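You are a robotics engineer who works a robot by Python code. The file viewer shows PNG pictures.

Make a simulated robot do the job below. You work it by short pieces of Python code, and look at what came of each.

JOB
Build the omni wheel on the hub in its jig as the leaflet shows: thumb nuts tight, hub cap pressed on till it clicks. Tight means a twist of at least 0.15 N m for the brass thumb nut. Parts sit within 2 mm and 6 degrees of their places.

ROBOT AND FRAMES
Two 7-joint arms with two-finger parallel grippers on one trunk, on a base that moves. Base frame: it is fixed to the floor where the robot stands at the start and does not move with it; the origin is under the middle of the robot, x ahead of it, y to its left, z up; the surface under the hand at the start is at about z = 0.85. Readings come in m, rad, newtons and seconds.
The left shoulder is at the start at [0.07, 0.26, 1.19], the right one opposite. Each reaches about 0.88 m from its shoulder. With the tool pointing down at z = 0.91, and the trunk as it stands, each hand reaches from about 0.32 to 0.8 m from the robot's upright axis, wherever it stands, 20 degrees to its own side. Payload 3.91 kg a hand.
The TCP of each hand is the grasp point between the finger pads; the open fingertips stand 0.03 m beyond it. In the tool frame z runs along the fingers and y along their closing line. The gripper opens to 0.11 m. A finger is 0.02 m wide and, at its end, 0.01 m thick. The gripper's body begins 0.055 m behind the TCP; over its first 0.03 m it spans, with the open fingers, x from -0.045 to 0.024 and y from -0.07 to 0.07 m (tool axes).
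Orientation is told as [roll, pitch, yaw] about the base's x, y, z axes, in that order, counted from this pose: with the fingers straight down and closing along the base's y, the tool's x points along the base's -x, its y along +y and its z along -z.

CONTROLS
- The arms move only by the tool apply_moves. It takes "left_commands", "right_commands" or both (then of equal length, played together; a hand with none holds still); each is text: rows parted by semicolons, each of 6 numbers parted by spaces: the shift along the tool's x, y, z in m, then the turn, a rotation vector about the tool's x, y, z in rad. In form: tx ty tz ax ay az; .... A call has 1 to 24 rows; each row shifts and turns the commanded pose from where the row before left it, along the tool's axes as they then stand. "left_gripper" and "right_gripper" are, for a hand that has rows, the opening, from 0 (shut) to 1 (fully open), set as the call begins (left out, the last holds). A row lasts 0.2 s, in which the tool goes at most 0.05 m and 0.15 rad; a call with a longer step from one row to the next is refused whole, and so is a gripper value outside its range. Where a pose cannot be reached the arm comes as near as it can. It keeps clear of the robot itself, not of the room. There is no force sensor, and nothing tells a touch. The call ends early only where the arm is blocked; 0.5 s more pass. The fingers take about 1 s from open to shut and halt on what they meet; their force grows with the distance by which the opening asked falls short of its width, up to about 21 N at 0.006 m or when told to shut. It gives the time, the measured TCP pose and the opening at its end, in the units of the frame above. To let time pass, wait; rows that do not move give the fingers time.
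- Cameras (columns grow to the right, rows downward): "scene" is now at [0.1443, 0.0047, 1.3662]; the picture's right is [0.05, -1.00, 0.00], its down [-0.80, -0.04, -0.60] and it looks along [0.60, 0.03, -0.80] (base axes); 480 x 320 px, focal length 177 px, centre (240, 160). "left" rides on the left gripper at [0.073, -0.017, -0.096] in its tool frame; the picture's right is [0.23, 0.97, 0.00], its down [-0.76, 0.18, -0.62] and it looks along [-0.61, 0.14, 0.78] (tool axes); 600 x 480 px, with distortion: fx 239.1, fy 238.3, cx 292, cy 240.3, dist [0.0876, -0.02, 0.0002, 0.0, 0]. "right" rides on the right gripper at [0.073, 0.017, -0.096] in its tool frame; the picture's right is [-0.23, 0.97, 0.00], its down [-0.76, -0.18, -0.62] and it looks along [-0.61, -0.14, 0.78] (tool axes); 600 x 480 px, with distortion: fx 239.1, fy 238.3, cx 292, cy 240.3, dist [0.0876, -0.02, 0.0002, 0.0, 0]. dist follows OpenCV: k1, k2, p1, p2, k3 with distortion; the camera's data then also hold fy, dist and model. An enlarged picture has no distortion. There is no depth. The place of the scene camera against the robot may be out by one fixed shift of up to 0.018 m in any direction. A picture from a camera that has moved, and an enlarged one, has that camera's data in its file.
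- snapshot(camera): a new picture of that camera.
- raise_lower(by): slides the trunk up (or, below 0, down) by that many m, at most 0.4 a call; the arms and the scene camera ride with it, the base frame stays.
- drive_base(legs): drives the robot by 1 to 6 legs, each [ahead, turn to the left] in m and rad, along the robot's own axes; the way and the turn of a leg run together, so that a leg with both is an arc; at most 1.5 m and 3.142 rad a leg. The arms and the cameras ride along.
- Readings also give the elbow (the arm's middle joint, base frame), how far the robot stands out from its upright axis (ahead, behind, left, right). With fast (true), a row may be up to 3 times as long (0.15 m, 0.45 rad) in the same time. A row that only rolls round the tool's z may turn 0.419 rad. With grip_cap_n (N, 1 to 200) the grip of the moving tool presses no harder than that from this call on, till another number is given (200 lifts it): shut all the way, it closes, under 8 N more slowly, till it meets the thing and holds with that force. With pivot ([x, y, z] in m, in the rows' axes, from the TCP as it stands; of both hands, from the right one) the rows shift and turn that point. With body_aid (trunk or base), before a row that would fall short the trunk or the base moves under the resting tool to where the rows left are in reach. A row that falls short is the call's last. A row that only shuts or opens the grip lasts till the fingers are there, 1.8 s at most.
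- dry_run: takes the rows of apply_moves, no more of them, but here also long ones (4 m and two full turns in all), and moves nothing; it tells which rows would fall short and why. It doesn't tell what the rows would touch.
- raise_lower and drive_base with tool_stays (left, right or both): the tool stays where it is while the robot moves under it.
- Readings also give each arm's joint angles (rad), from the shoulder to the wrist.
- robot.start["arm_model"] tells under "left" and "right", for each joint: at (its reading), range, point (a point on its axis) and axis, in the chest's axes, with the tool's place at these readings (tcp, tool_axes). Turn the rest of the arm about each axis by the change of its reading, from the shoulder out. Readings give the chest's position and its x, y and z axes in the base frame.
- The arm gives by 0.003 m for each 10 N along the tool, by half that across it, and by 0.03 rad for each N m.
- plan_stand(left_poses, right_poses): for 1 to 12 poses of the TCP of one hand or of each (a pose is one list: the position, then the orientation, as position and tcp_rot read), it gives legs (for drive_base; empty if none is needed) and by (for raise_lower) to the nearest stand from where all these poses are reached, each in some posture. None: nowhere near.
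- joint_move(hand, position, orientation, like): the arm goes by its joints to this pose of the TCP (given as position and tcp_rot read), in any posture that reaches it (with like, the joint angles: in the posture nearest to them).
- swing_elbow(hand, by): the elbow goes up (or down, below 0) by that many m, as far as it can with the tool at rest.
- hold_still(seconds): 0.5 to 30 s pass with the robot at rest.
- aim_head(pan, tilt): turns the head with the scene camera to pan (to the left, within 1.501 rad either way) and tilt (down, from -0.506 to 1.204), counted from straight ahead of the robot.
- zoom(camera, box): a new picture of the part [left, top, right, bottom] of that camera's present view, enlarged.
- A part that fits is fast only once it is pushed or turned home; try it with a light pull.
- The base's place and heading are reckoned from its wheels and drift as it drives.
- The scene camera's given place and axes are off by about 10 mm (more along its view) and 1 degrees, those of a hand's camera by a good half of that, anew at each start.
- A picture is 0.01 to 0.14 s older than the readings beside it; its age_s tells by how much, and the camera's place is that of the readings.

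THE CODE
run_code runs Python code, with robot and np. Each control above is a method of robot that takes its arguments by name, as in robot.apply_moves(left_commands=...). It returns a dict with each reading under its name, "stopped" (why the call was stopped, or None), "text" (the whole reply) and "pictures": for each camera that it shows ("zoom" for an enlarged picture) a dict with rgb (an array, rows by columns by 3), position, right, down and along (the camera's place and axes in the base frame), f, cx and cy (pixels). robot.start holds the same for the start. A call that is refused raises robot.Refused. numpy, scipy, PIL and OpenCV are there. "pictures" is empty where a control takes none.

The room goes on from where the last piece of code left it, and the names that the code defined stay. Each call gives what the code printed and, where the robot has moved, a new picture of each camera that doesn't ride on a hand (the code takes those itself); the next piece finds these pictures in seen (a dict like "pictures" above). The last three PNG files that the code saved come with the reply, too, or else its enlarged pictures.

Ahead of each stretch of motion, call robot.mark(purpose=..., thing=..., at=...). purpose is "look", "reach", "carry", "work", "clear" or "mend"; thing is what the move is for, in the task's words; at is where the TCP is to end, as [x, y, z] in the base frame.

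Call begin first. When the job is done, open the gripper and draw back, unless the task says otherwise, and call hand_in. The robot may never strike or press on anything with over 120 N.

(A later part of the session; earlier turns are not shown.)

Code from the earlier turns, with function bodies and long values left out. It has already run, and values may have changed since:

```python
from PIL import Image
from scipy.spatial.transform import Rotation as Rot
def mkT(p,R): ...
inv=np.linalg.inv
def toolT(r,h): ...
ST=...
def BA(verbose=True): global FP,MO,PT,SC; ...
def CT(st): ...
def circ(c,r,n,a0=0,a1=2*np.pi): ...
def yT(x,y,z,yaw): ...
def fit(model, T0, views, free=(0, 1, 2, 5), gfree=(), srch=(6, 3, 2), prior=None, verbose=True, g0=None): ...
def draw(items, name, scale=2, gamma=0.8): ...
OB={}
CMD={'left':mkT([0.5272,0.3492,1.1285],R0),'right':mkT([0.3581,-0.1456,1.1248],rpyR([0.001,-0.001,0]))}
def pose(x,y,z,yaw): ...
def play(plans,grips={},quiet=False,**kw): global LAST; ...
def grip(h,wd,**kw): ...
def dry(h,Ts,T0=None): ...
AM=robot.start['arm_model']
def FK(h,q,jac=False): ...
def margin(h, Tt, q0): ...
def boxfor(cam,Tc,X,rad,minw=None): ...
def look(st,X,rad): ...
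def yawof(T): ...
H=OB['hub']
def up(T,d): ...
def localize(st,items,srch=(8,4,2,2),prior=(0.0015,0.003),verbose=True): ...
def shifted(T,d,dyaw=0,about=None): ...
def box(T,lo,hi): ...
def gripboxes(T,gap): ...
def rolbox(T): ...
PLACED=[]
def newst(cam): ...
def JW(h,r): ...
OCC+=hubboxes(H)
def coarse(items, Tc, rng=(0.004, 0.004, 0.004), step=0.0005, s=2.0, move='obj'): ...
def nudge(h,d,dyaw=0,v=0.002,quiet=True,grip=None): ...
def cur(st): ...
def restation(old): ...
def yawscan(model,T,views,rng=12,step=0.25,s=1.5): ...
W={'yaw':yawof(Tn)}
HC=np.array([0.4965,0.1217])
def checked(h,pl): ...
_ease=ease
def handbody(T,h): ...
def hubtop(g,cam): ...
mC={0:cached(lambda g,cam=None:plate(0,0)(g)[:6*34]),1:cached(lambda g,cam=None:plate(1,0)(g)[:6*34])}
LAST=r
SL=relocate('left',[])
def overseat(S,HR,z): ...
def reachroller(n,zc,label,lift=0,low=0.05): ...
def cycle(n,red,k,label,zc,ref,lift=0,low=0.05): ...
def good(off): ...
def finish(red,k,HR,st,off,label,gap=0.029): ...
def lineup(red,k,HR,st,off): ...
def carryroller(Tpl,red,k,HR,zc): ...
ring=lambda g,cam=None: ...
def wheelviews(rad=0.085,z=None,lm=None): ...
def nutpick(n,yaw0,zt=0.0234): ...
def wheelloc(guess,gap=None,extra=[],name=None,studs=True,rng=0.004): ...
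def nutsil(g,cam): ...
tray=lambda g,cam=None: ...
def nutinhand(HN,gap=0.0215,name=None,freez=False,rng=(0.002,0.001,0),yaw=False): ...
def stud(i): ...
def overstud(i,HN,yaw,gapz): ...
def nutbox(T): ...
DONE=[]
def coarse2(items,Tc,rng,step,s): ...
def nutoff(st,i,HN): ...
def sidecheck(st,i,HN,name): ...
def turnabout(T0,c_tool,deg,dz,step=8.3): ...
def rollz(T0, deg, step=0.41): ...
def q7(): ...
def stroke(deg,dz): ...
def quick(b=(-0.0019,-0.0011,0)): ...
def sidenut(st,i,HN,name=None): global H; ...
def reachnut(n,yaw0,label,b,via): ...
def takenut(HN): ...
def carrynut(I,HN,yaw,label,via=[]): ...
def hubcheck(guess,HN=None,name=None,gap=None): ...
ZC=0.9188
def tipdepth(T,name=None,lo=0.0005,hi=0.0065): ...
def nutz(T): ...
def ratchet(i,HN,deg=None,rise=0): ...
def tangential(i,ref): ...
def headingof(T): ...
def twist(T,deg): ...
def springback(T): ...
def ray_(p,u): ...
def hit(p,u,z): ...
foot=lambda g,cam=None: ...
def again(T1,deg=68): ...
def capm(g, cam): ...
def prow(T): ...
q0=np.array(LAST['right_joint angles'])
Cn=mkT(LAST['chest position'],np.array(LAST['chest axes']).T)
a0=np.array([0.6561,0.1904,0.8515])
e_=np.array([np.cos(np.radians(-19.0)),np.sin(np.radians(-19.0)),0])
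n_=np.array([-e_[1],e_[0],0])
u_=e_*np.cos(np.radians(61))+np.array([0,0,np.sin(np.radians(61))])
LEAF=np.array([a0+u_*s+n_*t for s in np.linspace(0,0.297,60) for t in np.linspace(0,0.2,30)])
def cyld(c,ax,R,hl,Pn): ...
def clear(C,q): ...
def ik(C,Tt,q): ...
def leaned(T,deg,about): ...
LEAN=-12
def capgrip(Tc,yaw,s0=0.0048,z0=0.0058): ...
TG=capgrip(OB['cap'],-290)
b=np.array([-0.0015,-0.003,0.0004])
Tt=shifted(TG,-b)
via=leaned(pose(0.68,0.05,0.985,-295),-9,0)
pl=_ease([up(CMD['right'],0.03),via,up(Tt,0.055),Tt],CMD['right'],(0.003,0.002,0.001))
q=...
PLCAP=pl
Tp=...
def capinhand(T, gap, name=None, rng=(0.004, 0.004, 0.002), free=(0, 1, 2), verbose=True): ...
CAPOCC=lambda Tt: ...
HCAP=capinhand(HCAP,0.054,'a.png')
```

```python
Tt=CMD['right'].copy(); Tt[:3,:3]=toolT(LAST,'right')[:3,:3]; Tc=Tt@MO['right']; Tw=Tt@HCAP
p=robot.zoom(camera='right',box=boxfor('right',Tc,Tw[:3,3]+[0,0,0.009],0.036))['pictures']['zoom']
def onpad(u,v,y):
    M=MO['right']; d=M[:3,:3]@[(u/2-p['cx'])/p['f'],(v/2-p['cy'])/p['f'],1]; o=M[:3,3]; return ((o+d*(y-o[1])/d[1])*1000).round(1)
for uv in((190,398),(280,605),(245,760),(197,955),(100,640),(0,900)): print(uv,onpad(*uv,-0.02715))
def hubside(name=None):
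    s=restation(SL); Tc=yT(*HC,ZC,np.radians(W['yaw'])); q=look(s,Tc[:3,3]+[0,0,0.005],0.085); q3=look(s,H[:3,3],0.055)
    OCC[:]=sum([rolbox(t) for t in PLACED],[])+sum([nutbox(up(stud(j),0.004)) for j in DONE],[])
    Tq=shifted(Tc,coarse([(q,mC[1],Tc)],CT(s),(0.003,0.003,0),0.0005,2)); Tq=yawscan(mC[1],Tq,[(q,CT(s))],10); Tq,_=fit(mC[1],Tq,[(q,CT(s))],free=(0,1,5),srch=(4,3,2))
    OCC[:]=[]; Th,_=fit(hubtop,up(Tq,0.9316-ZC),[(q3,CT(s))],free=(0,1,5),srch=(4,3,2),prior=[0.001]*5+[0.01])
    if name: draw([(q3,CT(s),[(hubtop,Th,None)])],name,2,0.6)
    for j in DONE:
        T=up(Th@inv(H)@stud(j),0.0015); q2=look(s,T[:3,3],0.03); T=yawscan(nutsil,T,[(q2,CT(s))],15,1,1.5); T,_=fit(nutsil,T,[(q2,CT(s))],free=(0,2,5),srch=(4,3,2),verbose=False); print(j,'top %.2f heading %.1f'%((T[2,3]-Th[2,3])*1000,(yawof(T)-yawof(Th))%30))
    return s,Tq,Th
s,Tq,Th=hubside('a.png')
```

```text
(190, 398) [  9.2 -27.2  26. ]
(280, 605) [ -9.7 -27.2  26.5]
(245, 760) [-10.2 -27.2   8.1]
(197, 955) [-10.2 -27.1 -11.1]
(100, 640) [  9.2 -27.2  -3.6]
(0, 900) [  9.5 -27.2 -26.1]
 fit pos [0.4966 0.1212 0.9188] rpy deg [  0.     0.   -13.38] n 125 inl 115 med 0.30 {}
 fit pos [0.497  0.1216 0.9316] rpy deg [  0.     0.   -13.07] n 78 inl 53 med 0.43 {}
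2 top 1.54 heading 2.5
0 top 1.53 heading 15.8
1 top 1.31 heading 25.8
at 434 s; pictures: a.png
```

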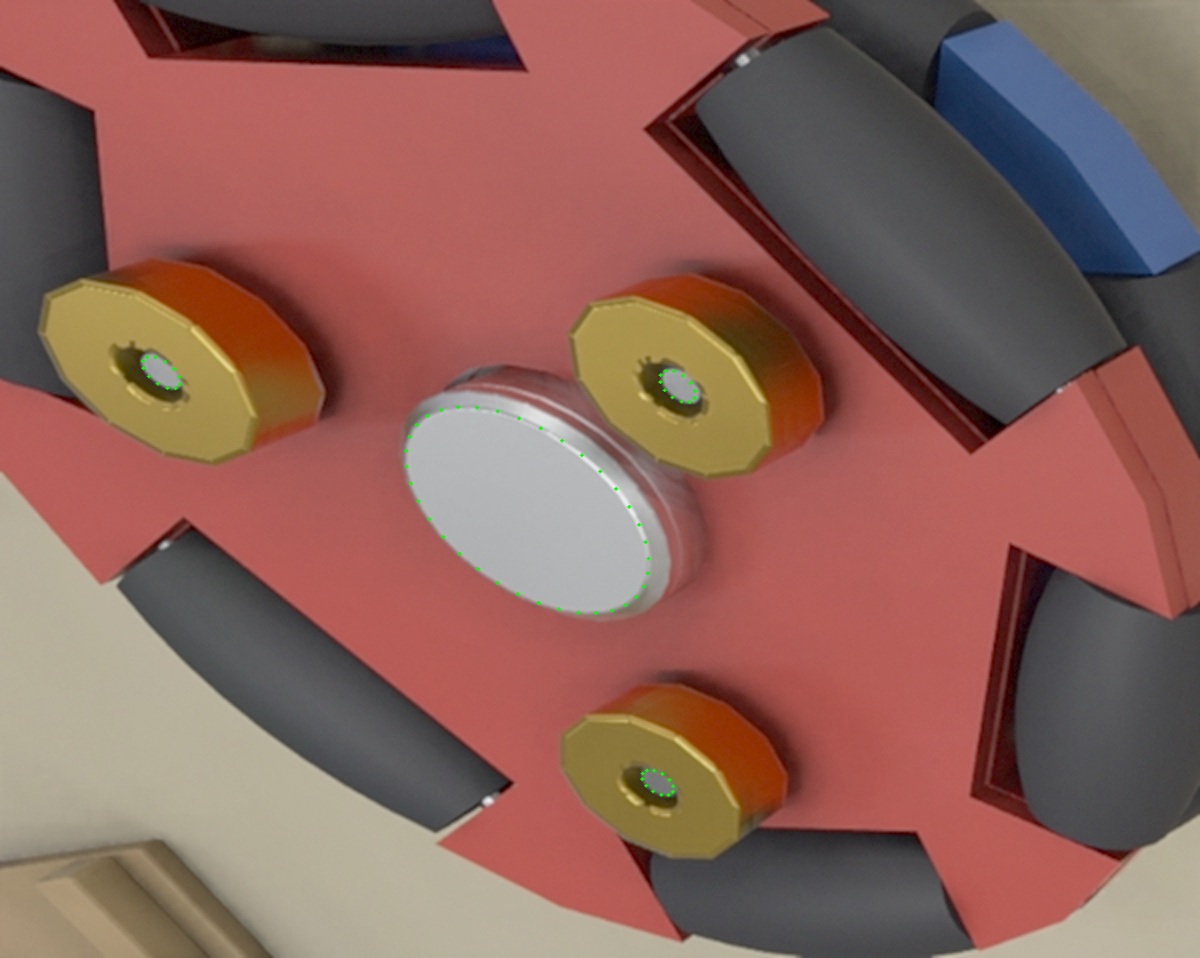

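```python
ex=CMD['right'][:3,0]*[1,1,0]; ex/=np.linalg.norm(ex)
d=-ex*0.0013+np.array([0,0,-0.0012])
nudge('right',d,v=0.004); HCAP[:3,3]-=CMD['right'][:3,:3].T@d
r=grip('right',0); HCAP[1,3]=0
HCAP=capinhand(HCAP,0.0376,'a.png',rng=(0.002,0.002,0.002))
```

```text
right t 435.0 pos [0.8043 0.0616 0.8823] rot [-0.002, -0.208, 1.216] grip 0.0358 | err mm [-4.4 -2.3 -2.1] mrad [-2. -1. -6.] q [1.253, 0.182, -2.131, 0.628, -0.721, 0.311, 1.401] stop None
cap tip centre from cap bottom: along 4.57 across 0.12 up 3.59 mm; tilt [-0.1 -0. ]
free tip centre from cap bottom: along 4.48 across 0.05 up 3.53 mm; tilt [-0.3 -0.5]
at 435 s; pictures: scene, a.png
```

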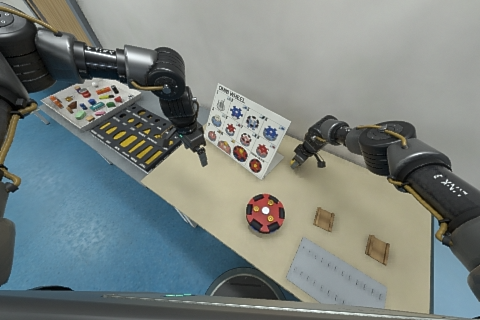

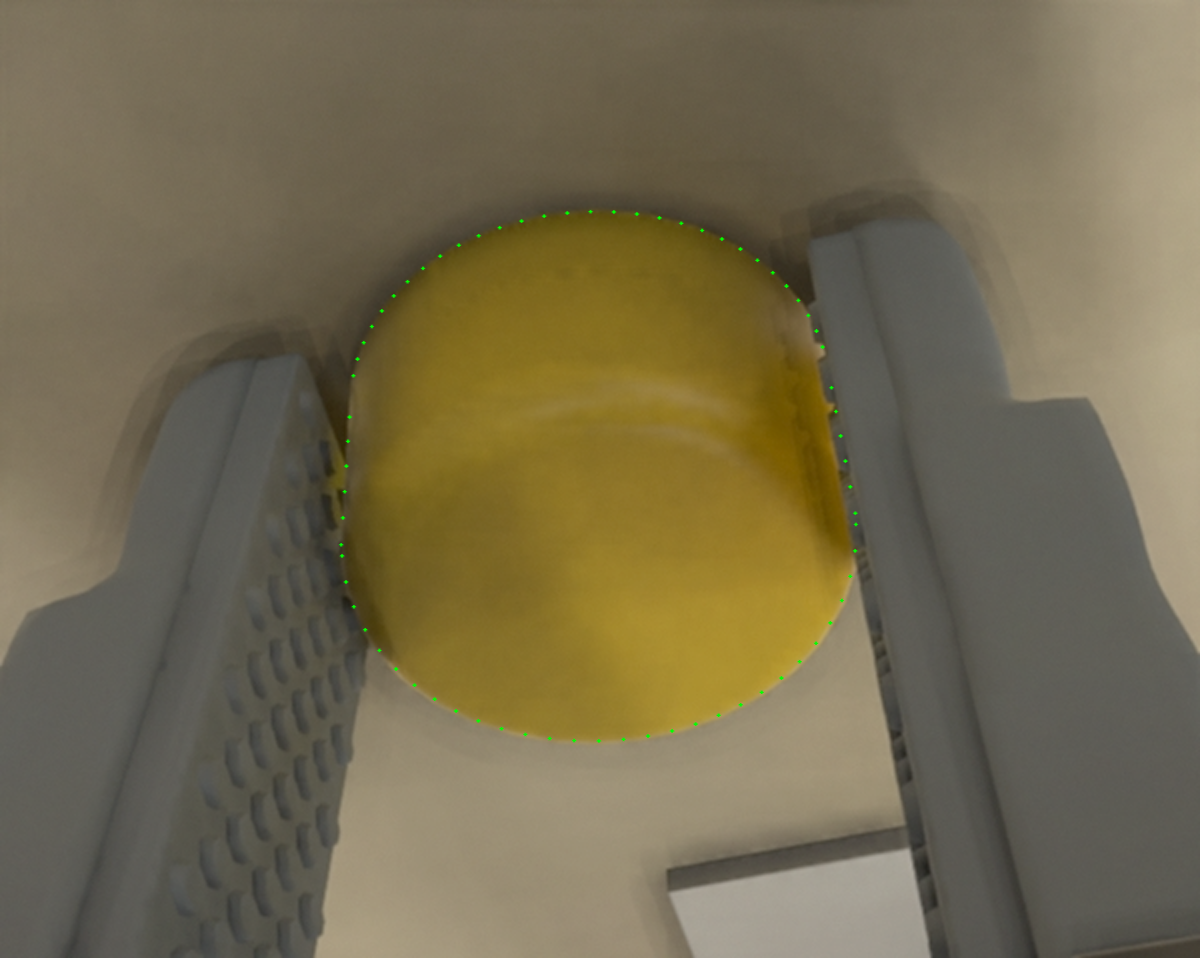

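```python
YC=W['yaw']-300
def overshaft(z):
    T=leaned(pose(0,0,0,YC),LEAN,0); T[:3,3]=np.r_[HC,z]-T[:3,:3]@HCAP[:3,3]; return T
Tp=overshaft(0.9365); bh=np.array([-0.003,-0.001,0.0005])
robot.mark(purpose='carry',thing='hub cap',at=list(overshaft(0.924)[:3,3]))
Tt=shifted(Tp,-bh); e=up(Tt,0.03)
pl=_ease([up(CMD['right'],0.055),leaned(pose(0.68,0.055,0.995,-297),-12,0),e,Tt],CMD['right'],(0.003,0.002,0.001))
q=np.array(LAST['right_joint angles']); mn=9
for T in pl:
    q,er=ik(Cn,T,q); mn=min(mn,min(clear(Cn,q)[0].values()))
print('least room',mn,[ (T@HCAP)[:3,3].round(3).tolist() for T in pl])
assert mn>0.035
r=play({'right':checked('right',pl)})
HCAP=capinhand(HCAP,0.0376,'a.png',rng=(0.002,0.002,0.002))
Image.fromarray(robot.snapshot(camera='right')['pictures']['right']['rgb']).save('b.png')
```

```text
least room 0.041544467785687725 [[0.813, 0.074, 0.86], [0.812, 0.074, 0.888], [0.794, 0.073, 0.913], [0.759, 0.07, 0.928], [0.725, 0.068, 0.943], [0.69, 0.067, 0.957], [0.655, 0.074, 0.962], [0.62, 0.085, 0.963], [0.584, 0.097, 0.964], [0.548, 0.108, 0.965], [0.513, 0.119, 0.966], [0.5, 0.123, 0.951], [0.5, 0.123, 0.942], [0.5, 0.123, 0.939], [0.5, 0.123, 0.937], [0.5, 0.123, 0.936]]
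right t 438.6 pos [0.4873 0.1127 0.97  ] rot [0.0, -0.21, 0.812] grip 0.0358 | err mm [-4.5 -2.  -0.3] mrad [ 0. -0. -3.] q [1.367, 0.147, -2.0, 2.023, -1.194, -0.588, 2.951] stop None
cap tip centre from cap bottom: along 4.09 across 0.06 up 2.95 mm; tilt [ 0. -0.]
free tip centre from cap bottom: along 3.88 across 0.04 up 2.79 mm; tilt [-0.5  0.2]
at 439 s; pictures: scene, a.png, b.png
```

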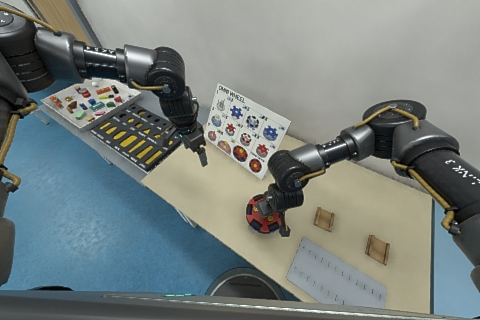

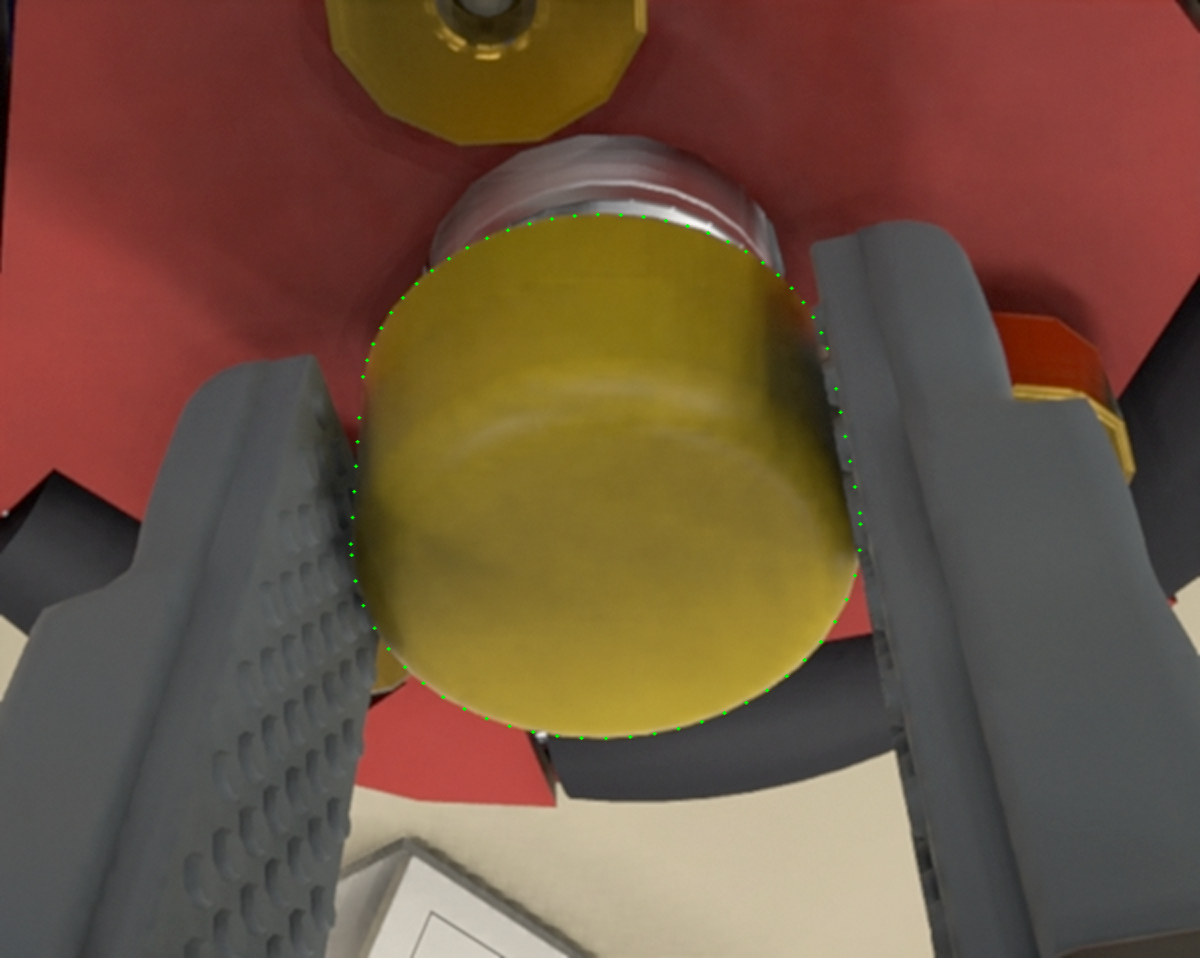

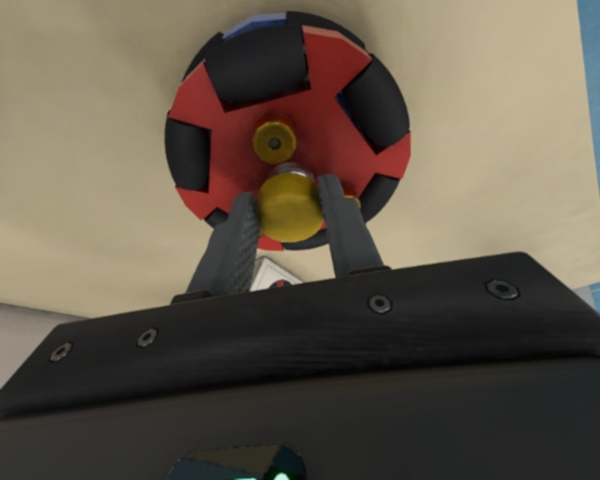

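```python
HEAD={2:2.5,0:15.8,1:25.8}
def nutT(j): return yT(*stud(j)[:2,3],0.9316+0.0016,np.radians(W['yaw']+HEAD[j]))
def capbox(T): return [box(T@yT(0,0,0,a),[-0.0192,-0.0081,-0.0003],[0.0192,0.0081,0.0205]) for a in np.arange(4)*np.pi/4]
def shaftfoot(g,cam):
    a=np.arctan2(cam[1],cam[0]); return circ([0,0,ZC-0.9316],g['bore'],30,a-1.3,a+1.3)
def caploc(name=None,guess=np.array([-0.003,-0.0012,0.0]),gap=0.0376,capT=None):
    st=newst('right'); T0=shifted(CMD['right'],guess); T0[:3,:3]=toolT(LAST,'right')[:3,:3]; ST[st]['T']=T0; SC[st]=T0.copy()
    Tc=yT(*HC,ZC,np.radians(W['yaw'])); p=look(st,Tc[:3,3],0.085); pc=look(st,0.5*(H[:3,3]+stud(2)[:3,3]),0.04)
    def occ(nuts=True): OCC[:]=gripboxes(SC[st],gap)+sum([rolbox(t) for t in PLACED],[])+capbox(SC[st]@HCAP if capT is None else capT)+(sum([nutbox(up(stud(j),0.0018)) for j in DONE],[]) if nuts else [])
    occ(); d=coarse([(p,mC[1],Tc)],CT(st),(0.004,0.004,0.004),0.0008,2.5); SC[st]=shifted(SC[st],-d); ST[st]['T']=SC[st].copy(); occ()
    localize(st,[(p,mC[1],Tc)],srch=(8,5,3,2),prior=(0.003,0.003))
    occ(False); localize(st,[(p,mC[1],Tc),(pc,nutsil,nutT(2))],srch=(5,3,2),prior=(0.003,0.003)); OCC[:]=[]
    T=SC[st]@HCAP; d=T[:3,3]-np.r_[HC,0.9276]; print('cap bottom vs shaft top',(d*1000).round(2),'tilt',np.degrees(T[:2,2]).round(2),'bias',(cur(st)*1000).round(1))
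    if name: draw([(pc,CT(st),[(nutsil,nutT(2),None),(shaftfoot,H,None),(capm,T,None)])],name,2,0.7)
    return st,d
def capside(st,Tg,name=None,gap=0.0376,free=(0,2)):
    s=restation(SL); Tc=yT(*HC,ZC,np.radians(W['yaw'])); q=look(s,Tc[:3,3]+[0,0,0.005],0.085); q2=look(s,Tg[:3,3]+[0,0,0.008],0.05)
    base=gripboxes(SC[st],gap)+handbody(SC[st],'right') if st else []
    OCC[:]=base+sum([rolbox(t) for t in PLACED],[])+capbox(Tg)+sum([nutbox(up(stud(j),0.002)) for j in DONE],[])
    localize(s,[(q,mC[1],Tc)],srch=(5,3,2),prior=(0.001,0.001))
    OCC[:]=base+sum([nutbox(up(stud(j),0.002)) for j in DONE],[])
    T=shifted(Tg,coarse([(q2,capm,Tg)],CT(s),(0.002,0,0.003),0.00025,2)); T,_=fit(capm,T,[(q2,CT(s))],free=free,srch=(4,3,2)); OCC[:]=[]
    print('side: cap bottom vs shaft top',((T[:3,3]-np.r_[HC,0.9276])*1000).round(2))
    if name: draw([(q2,CT(s),[(capm,T,None),(nutsil,nutT(1),None)])],name,2,0.7)
    return T
st,d=caploc('a.png'); Ts=capside(st,SC[st]@HCAP,'b.png')
```

```text
R151 shift mm [ 0.35 -0.04 -1.36] mrad [2.3 0.9 0.7] ['101/204']
R151 shift mm [ 0.14  0.28 -1.65] mrad [-1.5 -3.6  0.2] ['100/204', '47/64']
cap bottom vs shaft top [-0.88 -1.89  9.01] tilt [-0.23  0.06] bias [-3.7 -2.5 -0.1]
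L152 shift mm [-0.11 -0.32 -0.78] mrad [-0.2 -0.1  0.4] ['102/204']
 fit pos [0.4962 0.1198 0.936 ] rpy deg [  0.03  -0.23 -23.46] n 50 inl 44 med 0.21 {}
side: cap bottom vs shaft top [-0.32 -1.89  8.4 ]
at 439 s; pictures: a.png, b.png
```

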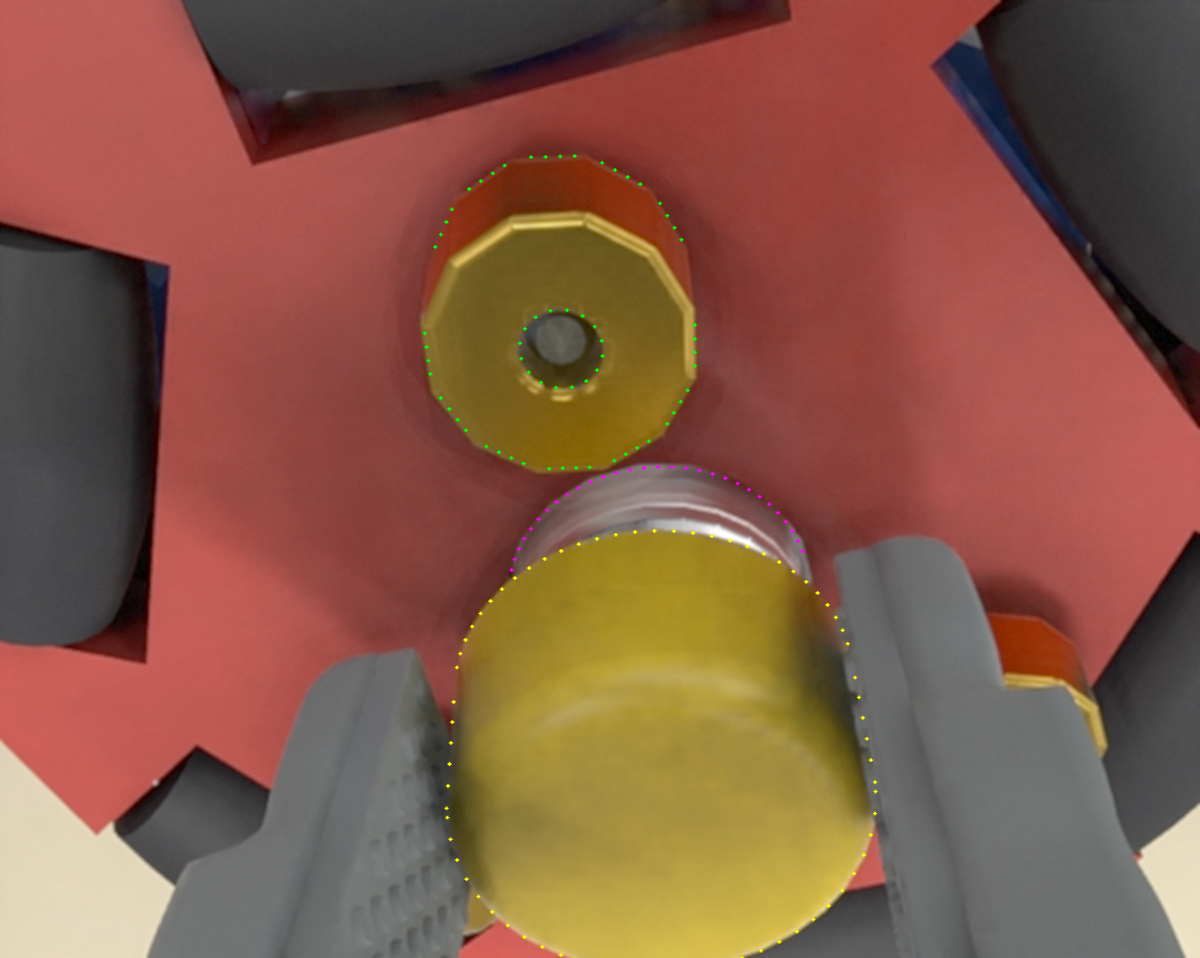

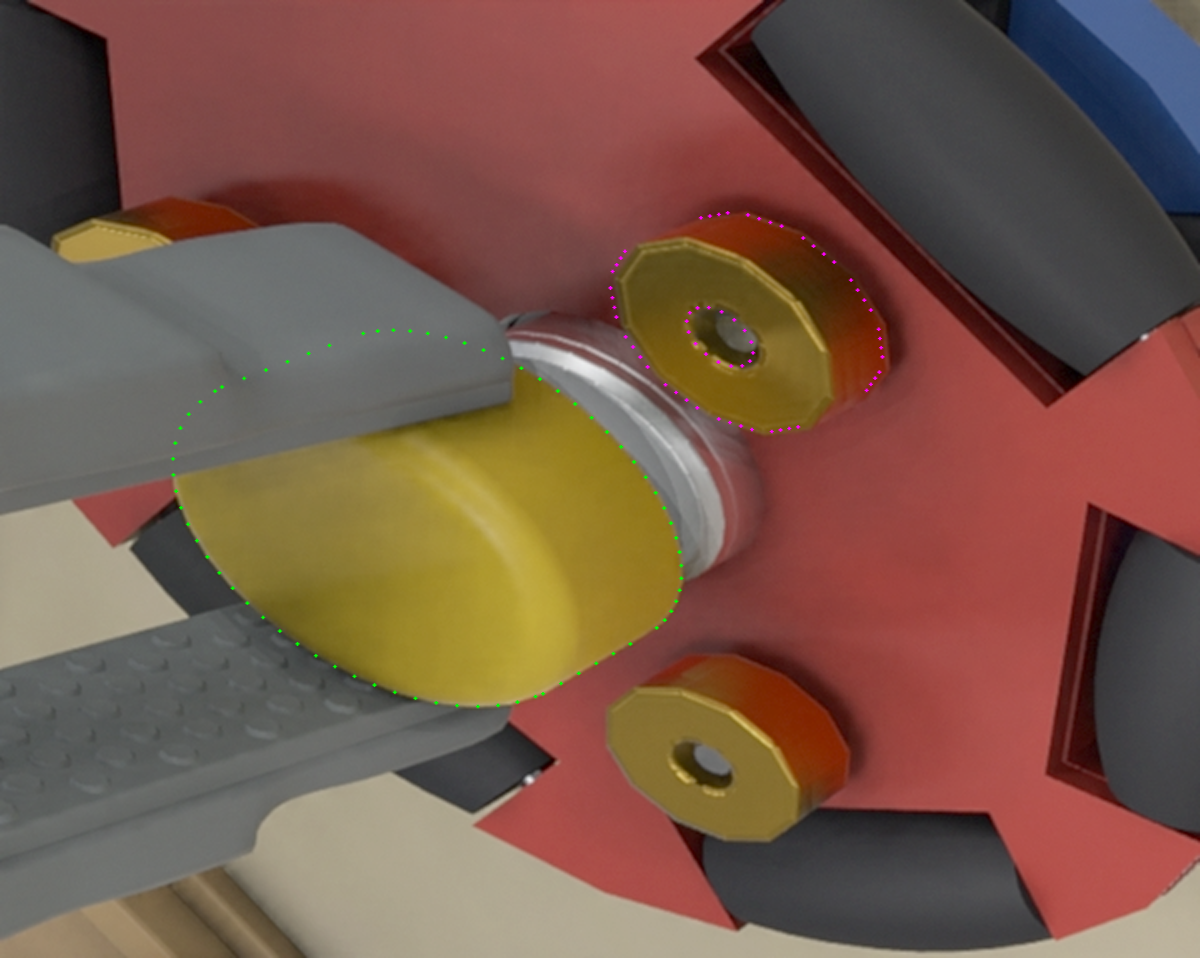

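```python
nudge('right',[0.0005,0.0012,-0.007],v=0.003,quiet=False)
HCAP=capinhand(HCAP,0.0376,rng=(0.001,0.001,0.001))
st,d=caploc('a.png',guess=cur(st)); Ts=capside(st,SC[st]@HCAP,'b.png')
```

```text
right t 439.9 pos [0.4882 0.1151 0.964 ] rot [0.002, -0.213, 0.812] grip 0.0358 | err mm [-4.1 -0.8  0.7] mrad [ 4. -1. -3.] q [1.353, 0.148, -2.004, 2.0, -1.18, -0.593, 2.925] stop None
cap tip centre from cap bottom: along 3.93 across -0.01 up 2.78 mm; tilt [0.2 0. ]
free tip centre from cap bottom: along 3.91 across 0.05 up 2.77 mm; tilt [-0.1  0.7]
R153 shift mm [ 0.72  0.27 -2.01] mrad [0.1 1.1 0.9] ['101/204']
R153 shift mm [ 0.5   0.62 -2.5 ] mrad [-4.  -5.7 -0.4] ['88/204', '42/64']
cap bottom vs shaft top [ 0.34 -0.51  2.68] tilt [-0.39  0.  ] bias [-2.9 -2.3  0.4]
L154 shift mm [-0.22 -0.13 -0.64] mrad [-0.3 -0.2  0.2] ['102/204']
 fit pos [0.4976 0.1212 0.9297] rpy deg [  0.15  -0.35 -23.48] n 50 inl 38 med 0.32 {}
side: cap bottom vs shaft top [ 1.07 -0.51  2.13]
at 440 s; pictures: scene, a.png, b.png
```

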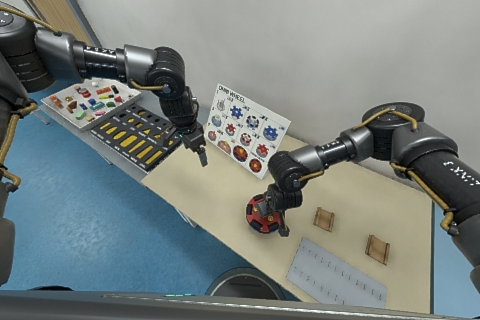

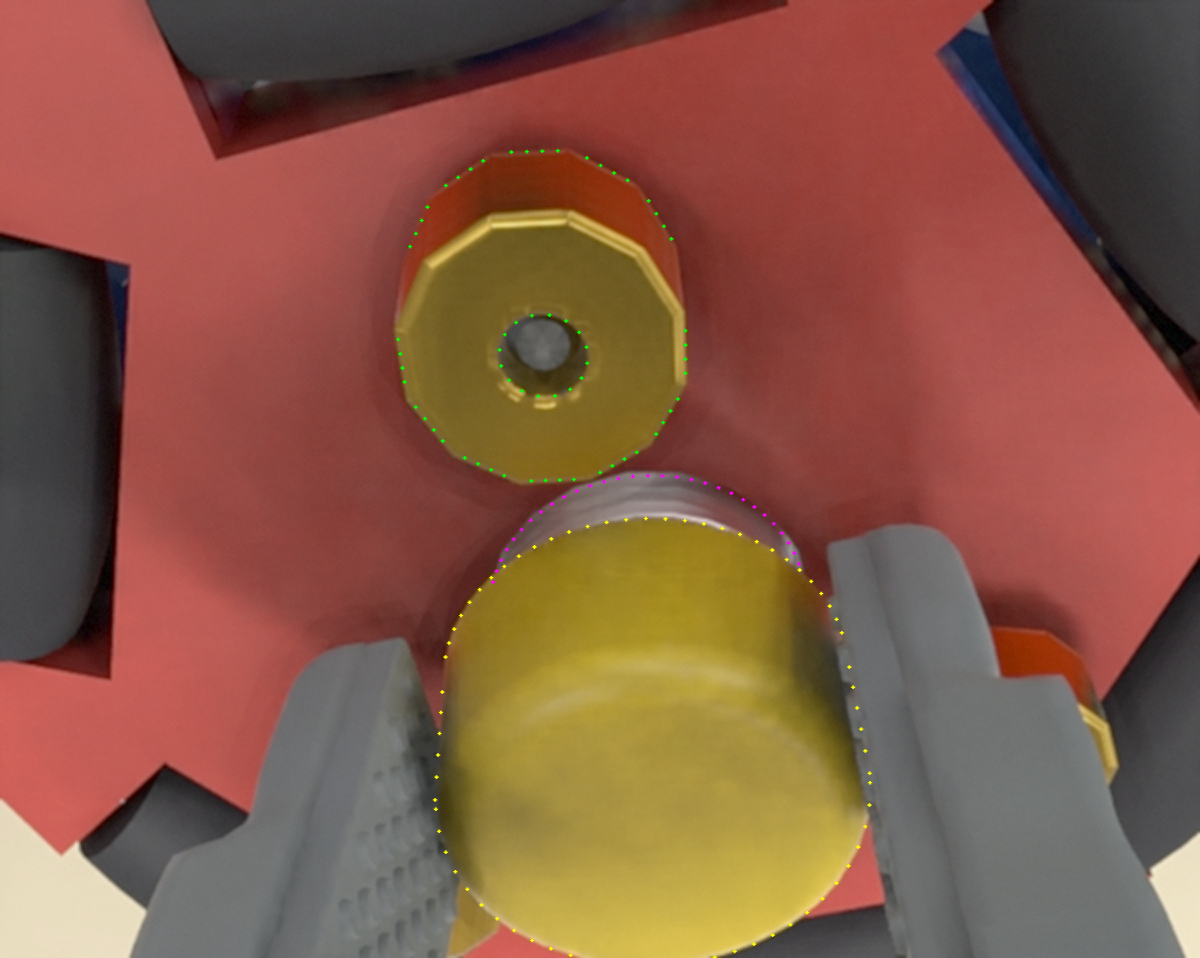

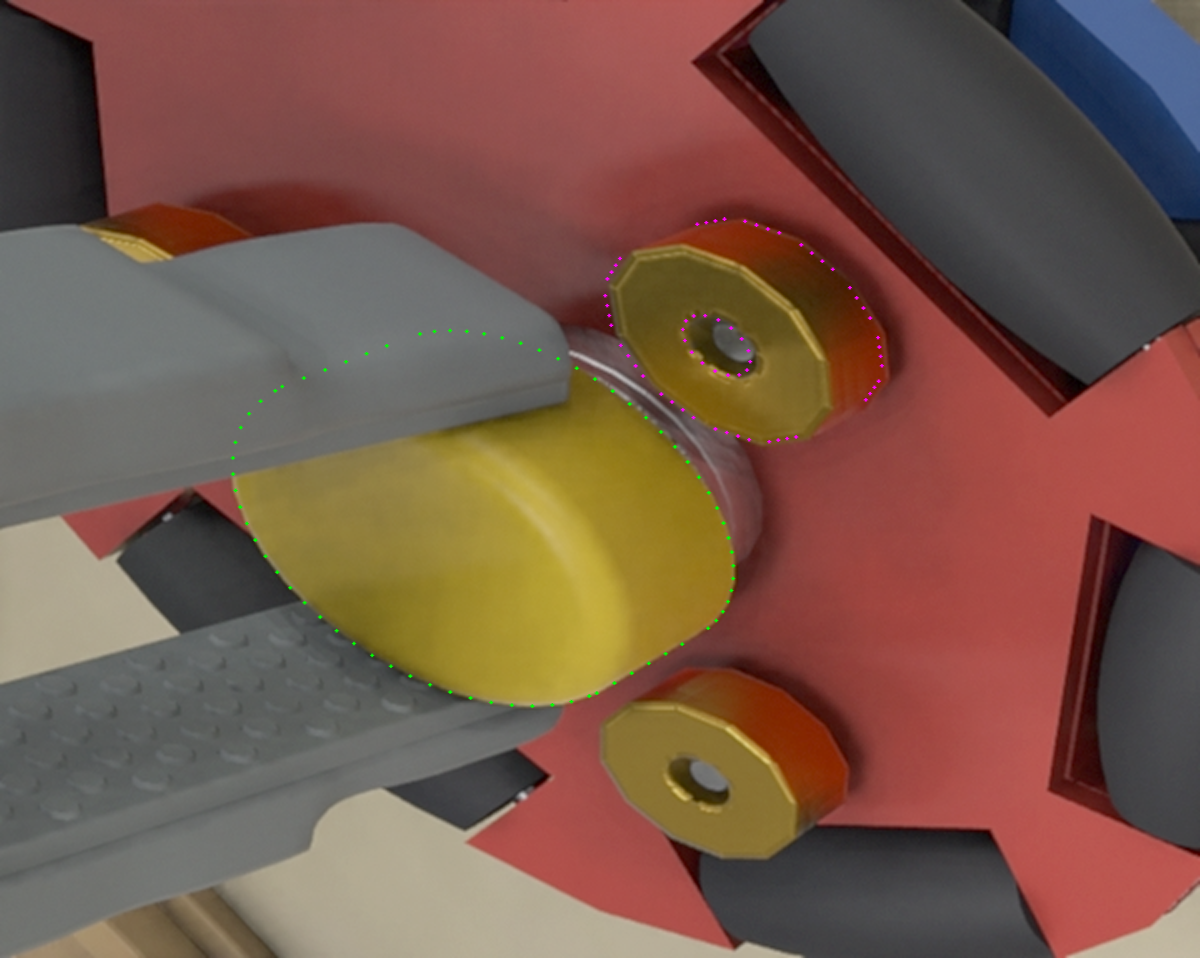

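```python
nudge('right',[-0.0004,0.0002,-0.007],v=0.002,quiet=False)
HCAP=capinhand(HCAP,0.0376,rng=(0.002,0.001,0.002))
st,d=caploc('a.png',guess=cur(st)); Ts=capside(st,SC[st]@HCAP,'b.png')
```

```text
right t 441.2 pos [0.4884 0.1138 0.9569] rot [0.002, -0.212, 0.812] grip 0.0358 | err mm [-3.5 -2.3  0.6] mrad [ 3. -0. -3.] q [1.339, 0.148, -2.007, 1.986, -1.171, -0.604, 2.909] stop None
cap tip centre from cap bottom: along 3.78 across -0.06 up 2.70 mm; tilt [ 0.1 -0. ]
free tip centre from cap bottom: along 3.84 across 0.02 up 2.76 mm; tilt [0.2 0.6]
R155 shift mm [ 0.44  0.62 -2.01] mrad [-0.5  0.3  1.7] ['108/204']
R155 shift mm [ 0.31  0.95 -2.53] mrad [-4.9 -6.1 -0.8] ['95/204', '43/64']
cap bottom vs shaft top [-0.29 -0.5  -3.77] tilt [-0.37  0.1 ] bias [-3.  -2.4  0.9]
L156 shift mm [-0.16 -0.18 -0.79] mrad [-0.2 -0.   0.2] ['102/204']
 fit pos [0.497  0.1212 0.923 ] rpy deg [  0.06  -0.38 -23.5 ] n 42 inl 32 med 0.35 {}
side: cap bottom vs shaft top [ 0.51 -0.5  -4.62]
at 441 s; pictures: scene, a.png, b.png
```

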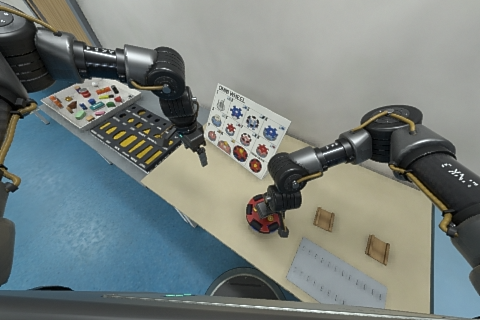

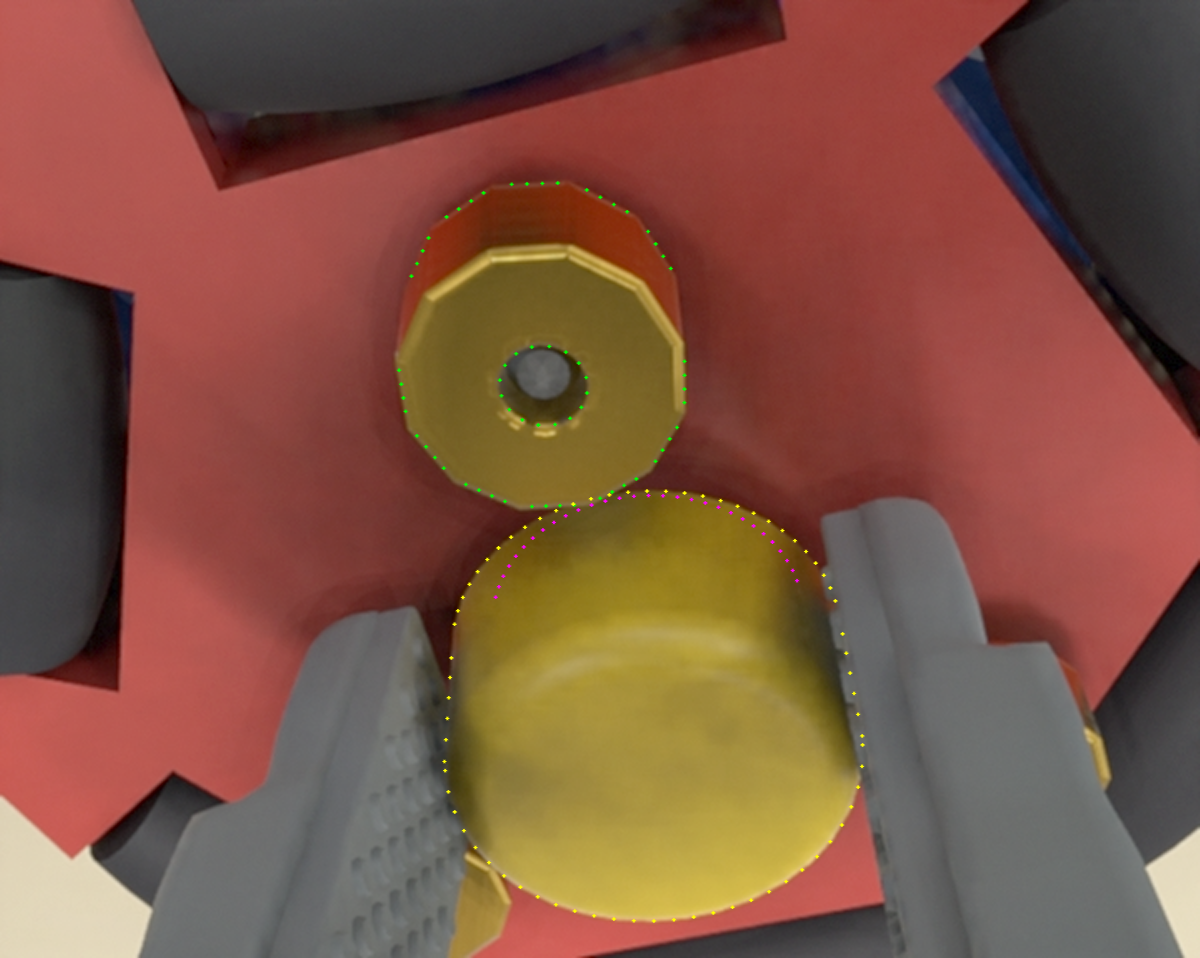

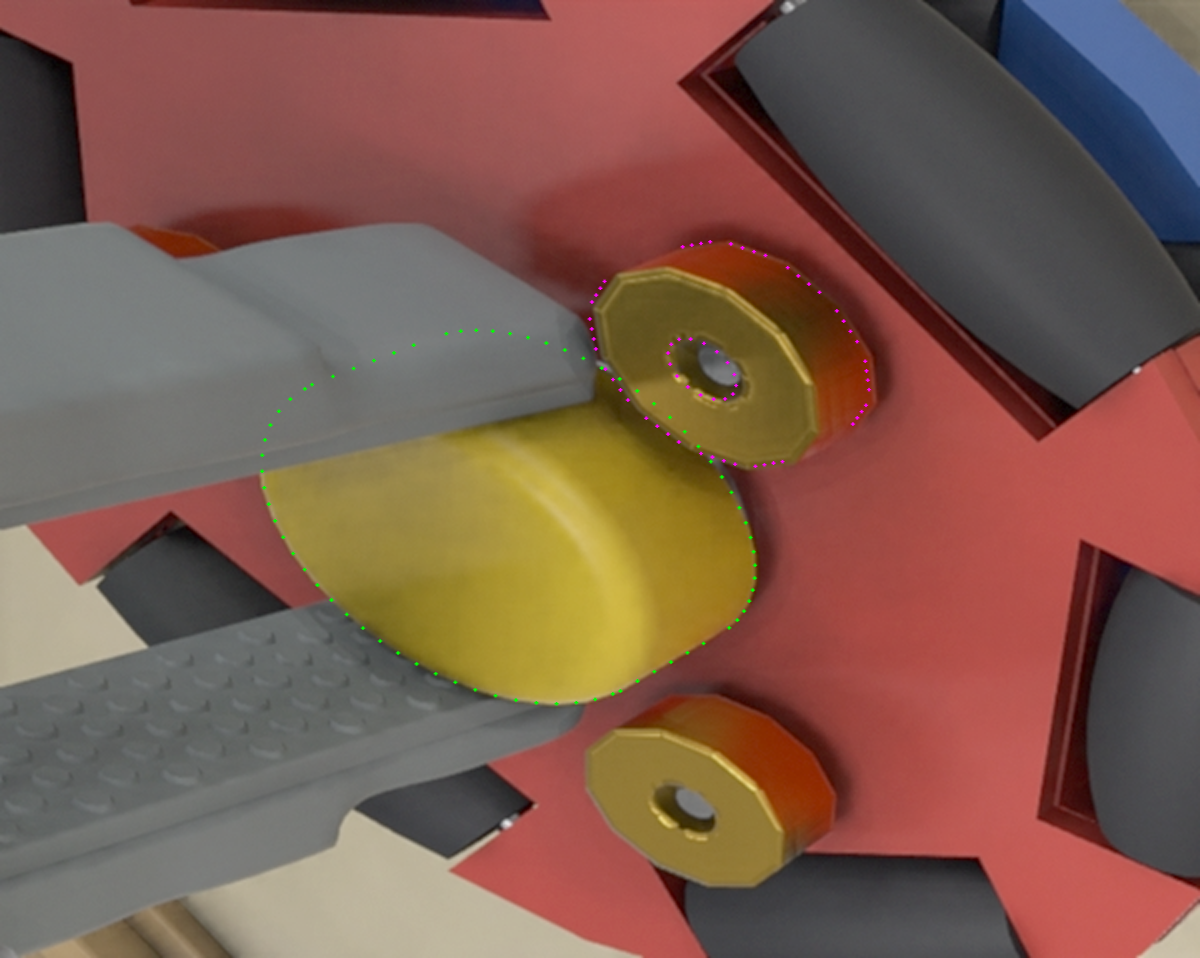

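```python
robot.mark(purpose='work',thing='hub cap (press on)',at=list(up(shifted(CMD['right'],[-0.003,-0.002,0]),-0.004)[:3,3]))
nudge('right',[0,0,-0.006],v=0.002,quiet=False)
HCAP=capinhand(HCAP,0.0376,rng=(0.002,0.001,0.002))
st,d=caploc('a.png',guess=cur(st)+[0,0,0.001]); Ts=capside(st,SC[st]@HCAP,'b.png')
```

```text
right t 442.6 pos [0.4873 0.1152 0.9546] rot [-0.001, -0.219, 0.811] grip 0.0358 | err mm [-4.6 -0.9  4.3] mrad [ 6. -7. -4.] q [1.33, 0.148, -2.009, 1.976, -1.166, -0.614, 2.897] stop None
cap tip centre from cap bottom: along 3.88 across -0.02 up 2.76 mm; tilt [ 0.5 -0. ]
free tip centre from cap bottom: along 3.83 across 0.03 up 2.74 mm; tilt [0.  0.6]
R157 shift mm [ 0.14  0.06 -0.27] mrad [-3.4  1.5  2.1] ['105/204']
R157 shift mm [ 0.04  0.24 -0.57] mrad [-4.4 -3.7  0.4] ['99/204', '42/64']
cap bottom vs shaft top [-0.01 -0.11 -6.57] tilt [-0.63 -0.11] bias [-2.9 -2.1  4.1]
L158 shift mm [-1.02 -0.75 -0.45] mrad [ 0.  -0.4  0. ] ['100/204']
 fit pos [0.4972 0.1216 0.9202] rpy deg [  0.35  -0.54 -23.52] n 41 inl 31 med 0.43 {}
side: cap bottom vs shaft top [ 0.71 -0.11 -7.38]
at 443 s; pictures: scene, a.png, b.png
```

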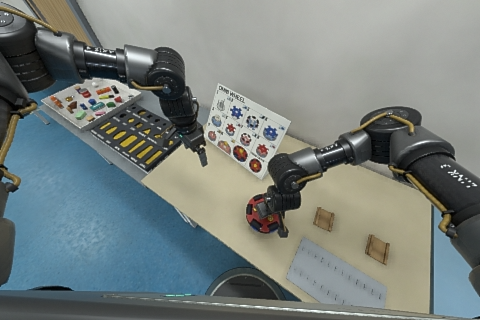

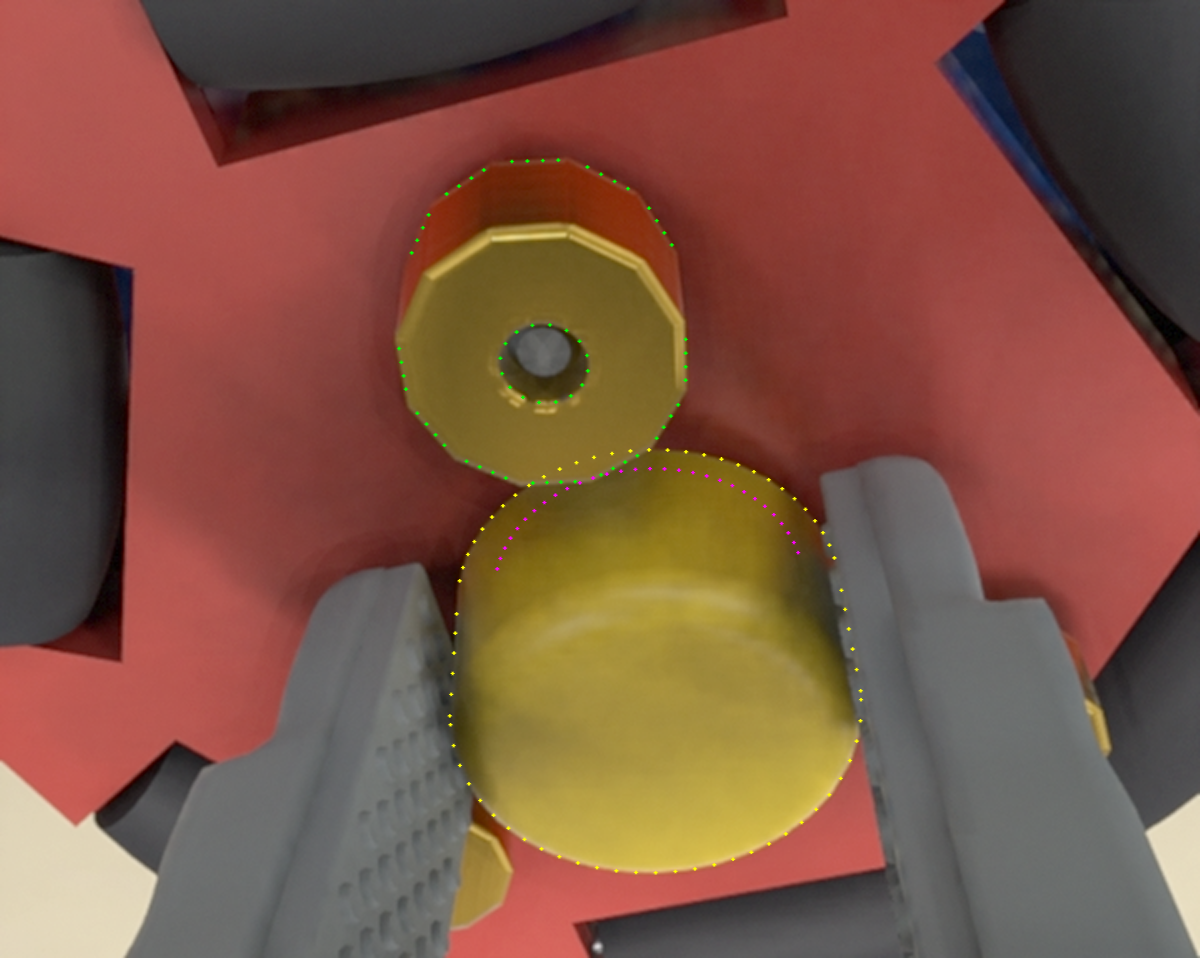

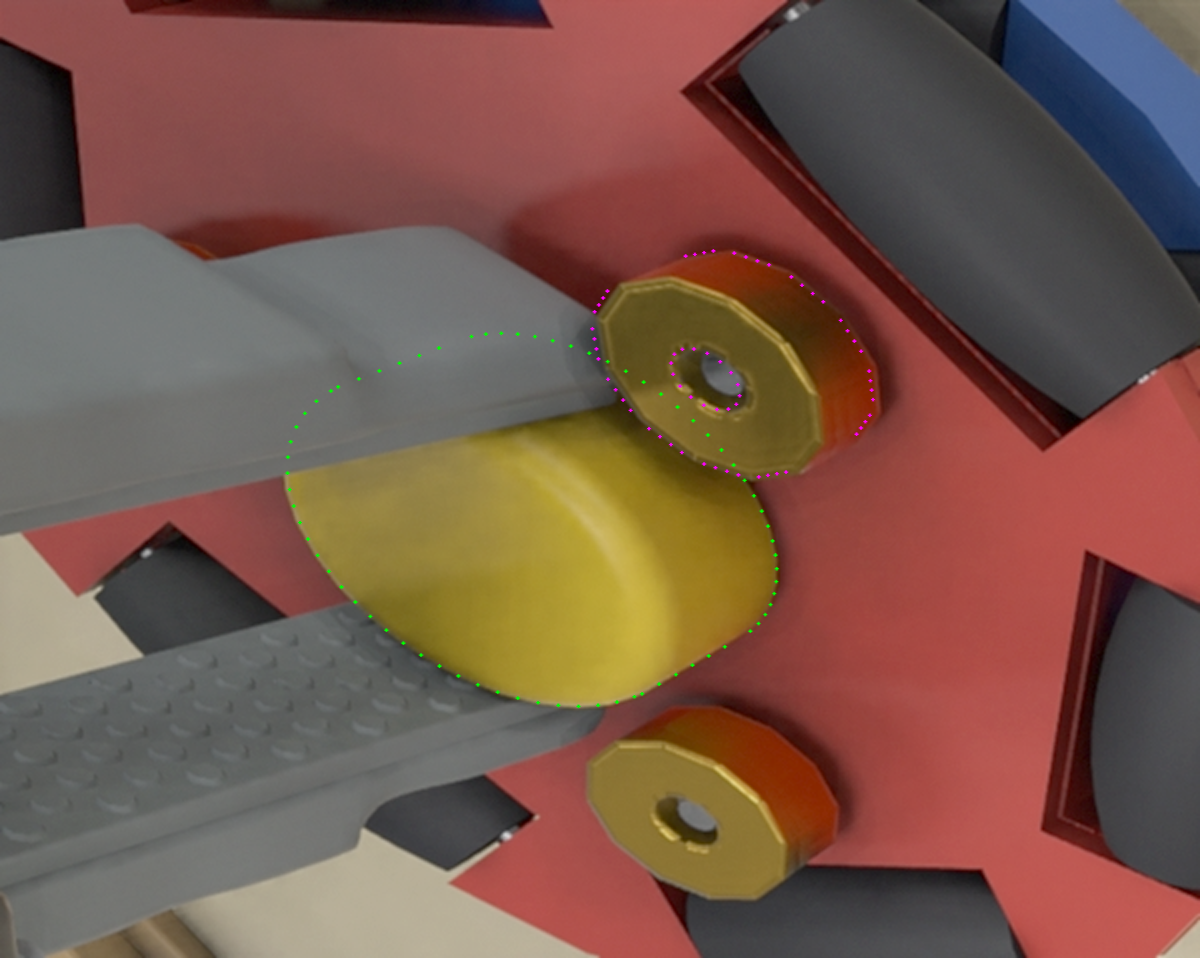

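```python
nudge('right',[0,0,-0.0045],v=0.002,quiet=False)
HCAP=capinhand(HCAP,0.0376,rng=(0.002,0.001,0.002))
st,d=caploc('a.png',guess=cur(st)+[0,0,0.003]); Ts=capside(st,SC[st]@HCAP,'b.png')
```

```text
right t 443.7 pos [0.4878 0.1141 0.9524] rot [-0.003, -0.219, 0.813] grip 0.0361 | err mm [-4.1 -2.   6.6] mrad [ 5. -9. -3.] q [1.325, 0.15, -2.011, 1.97, -1.161, -0.62, 2.887] stop None
cap tip centre from cap bottom: along 3.73 across -0.01 up 0.49 mm; tilt [ 0.5 -0. ]
free tip centre from cap bottom: along 3.61 across -0.01 up 0.40 mm; tilt [0.  0.3]
R159 shift mm [ 0.22 -0.05 -1.09] mrad [-1.   0.8  2.2] ['104/204']
R159 shift mm [ 0.17  0.1  -1.37] mrad [-2.6 -2.8  0.8] ['101/204', '41/64']
cap bottom vs shaft top [ 0.06 -0.08 -6.65] tilt [-0.66 -0.13] bias [-2.7 -2.   6.3]
L160 shift mm [-1.09 -0.7  -0.47] mrad [-0.  -0.4  0. ] ['101/204']
 fit pos [0.4972 0.1216 0.9202] rpy deg [  0.38  -0.55 -23.41] n 41 inl 31 med 0.42 {}
side: cap bottom vs shaft top [ 0.71 -0.08 -7.37]
at 444 s; pictures: scene, a.png, b.png
```

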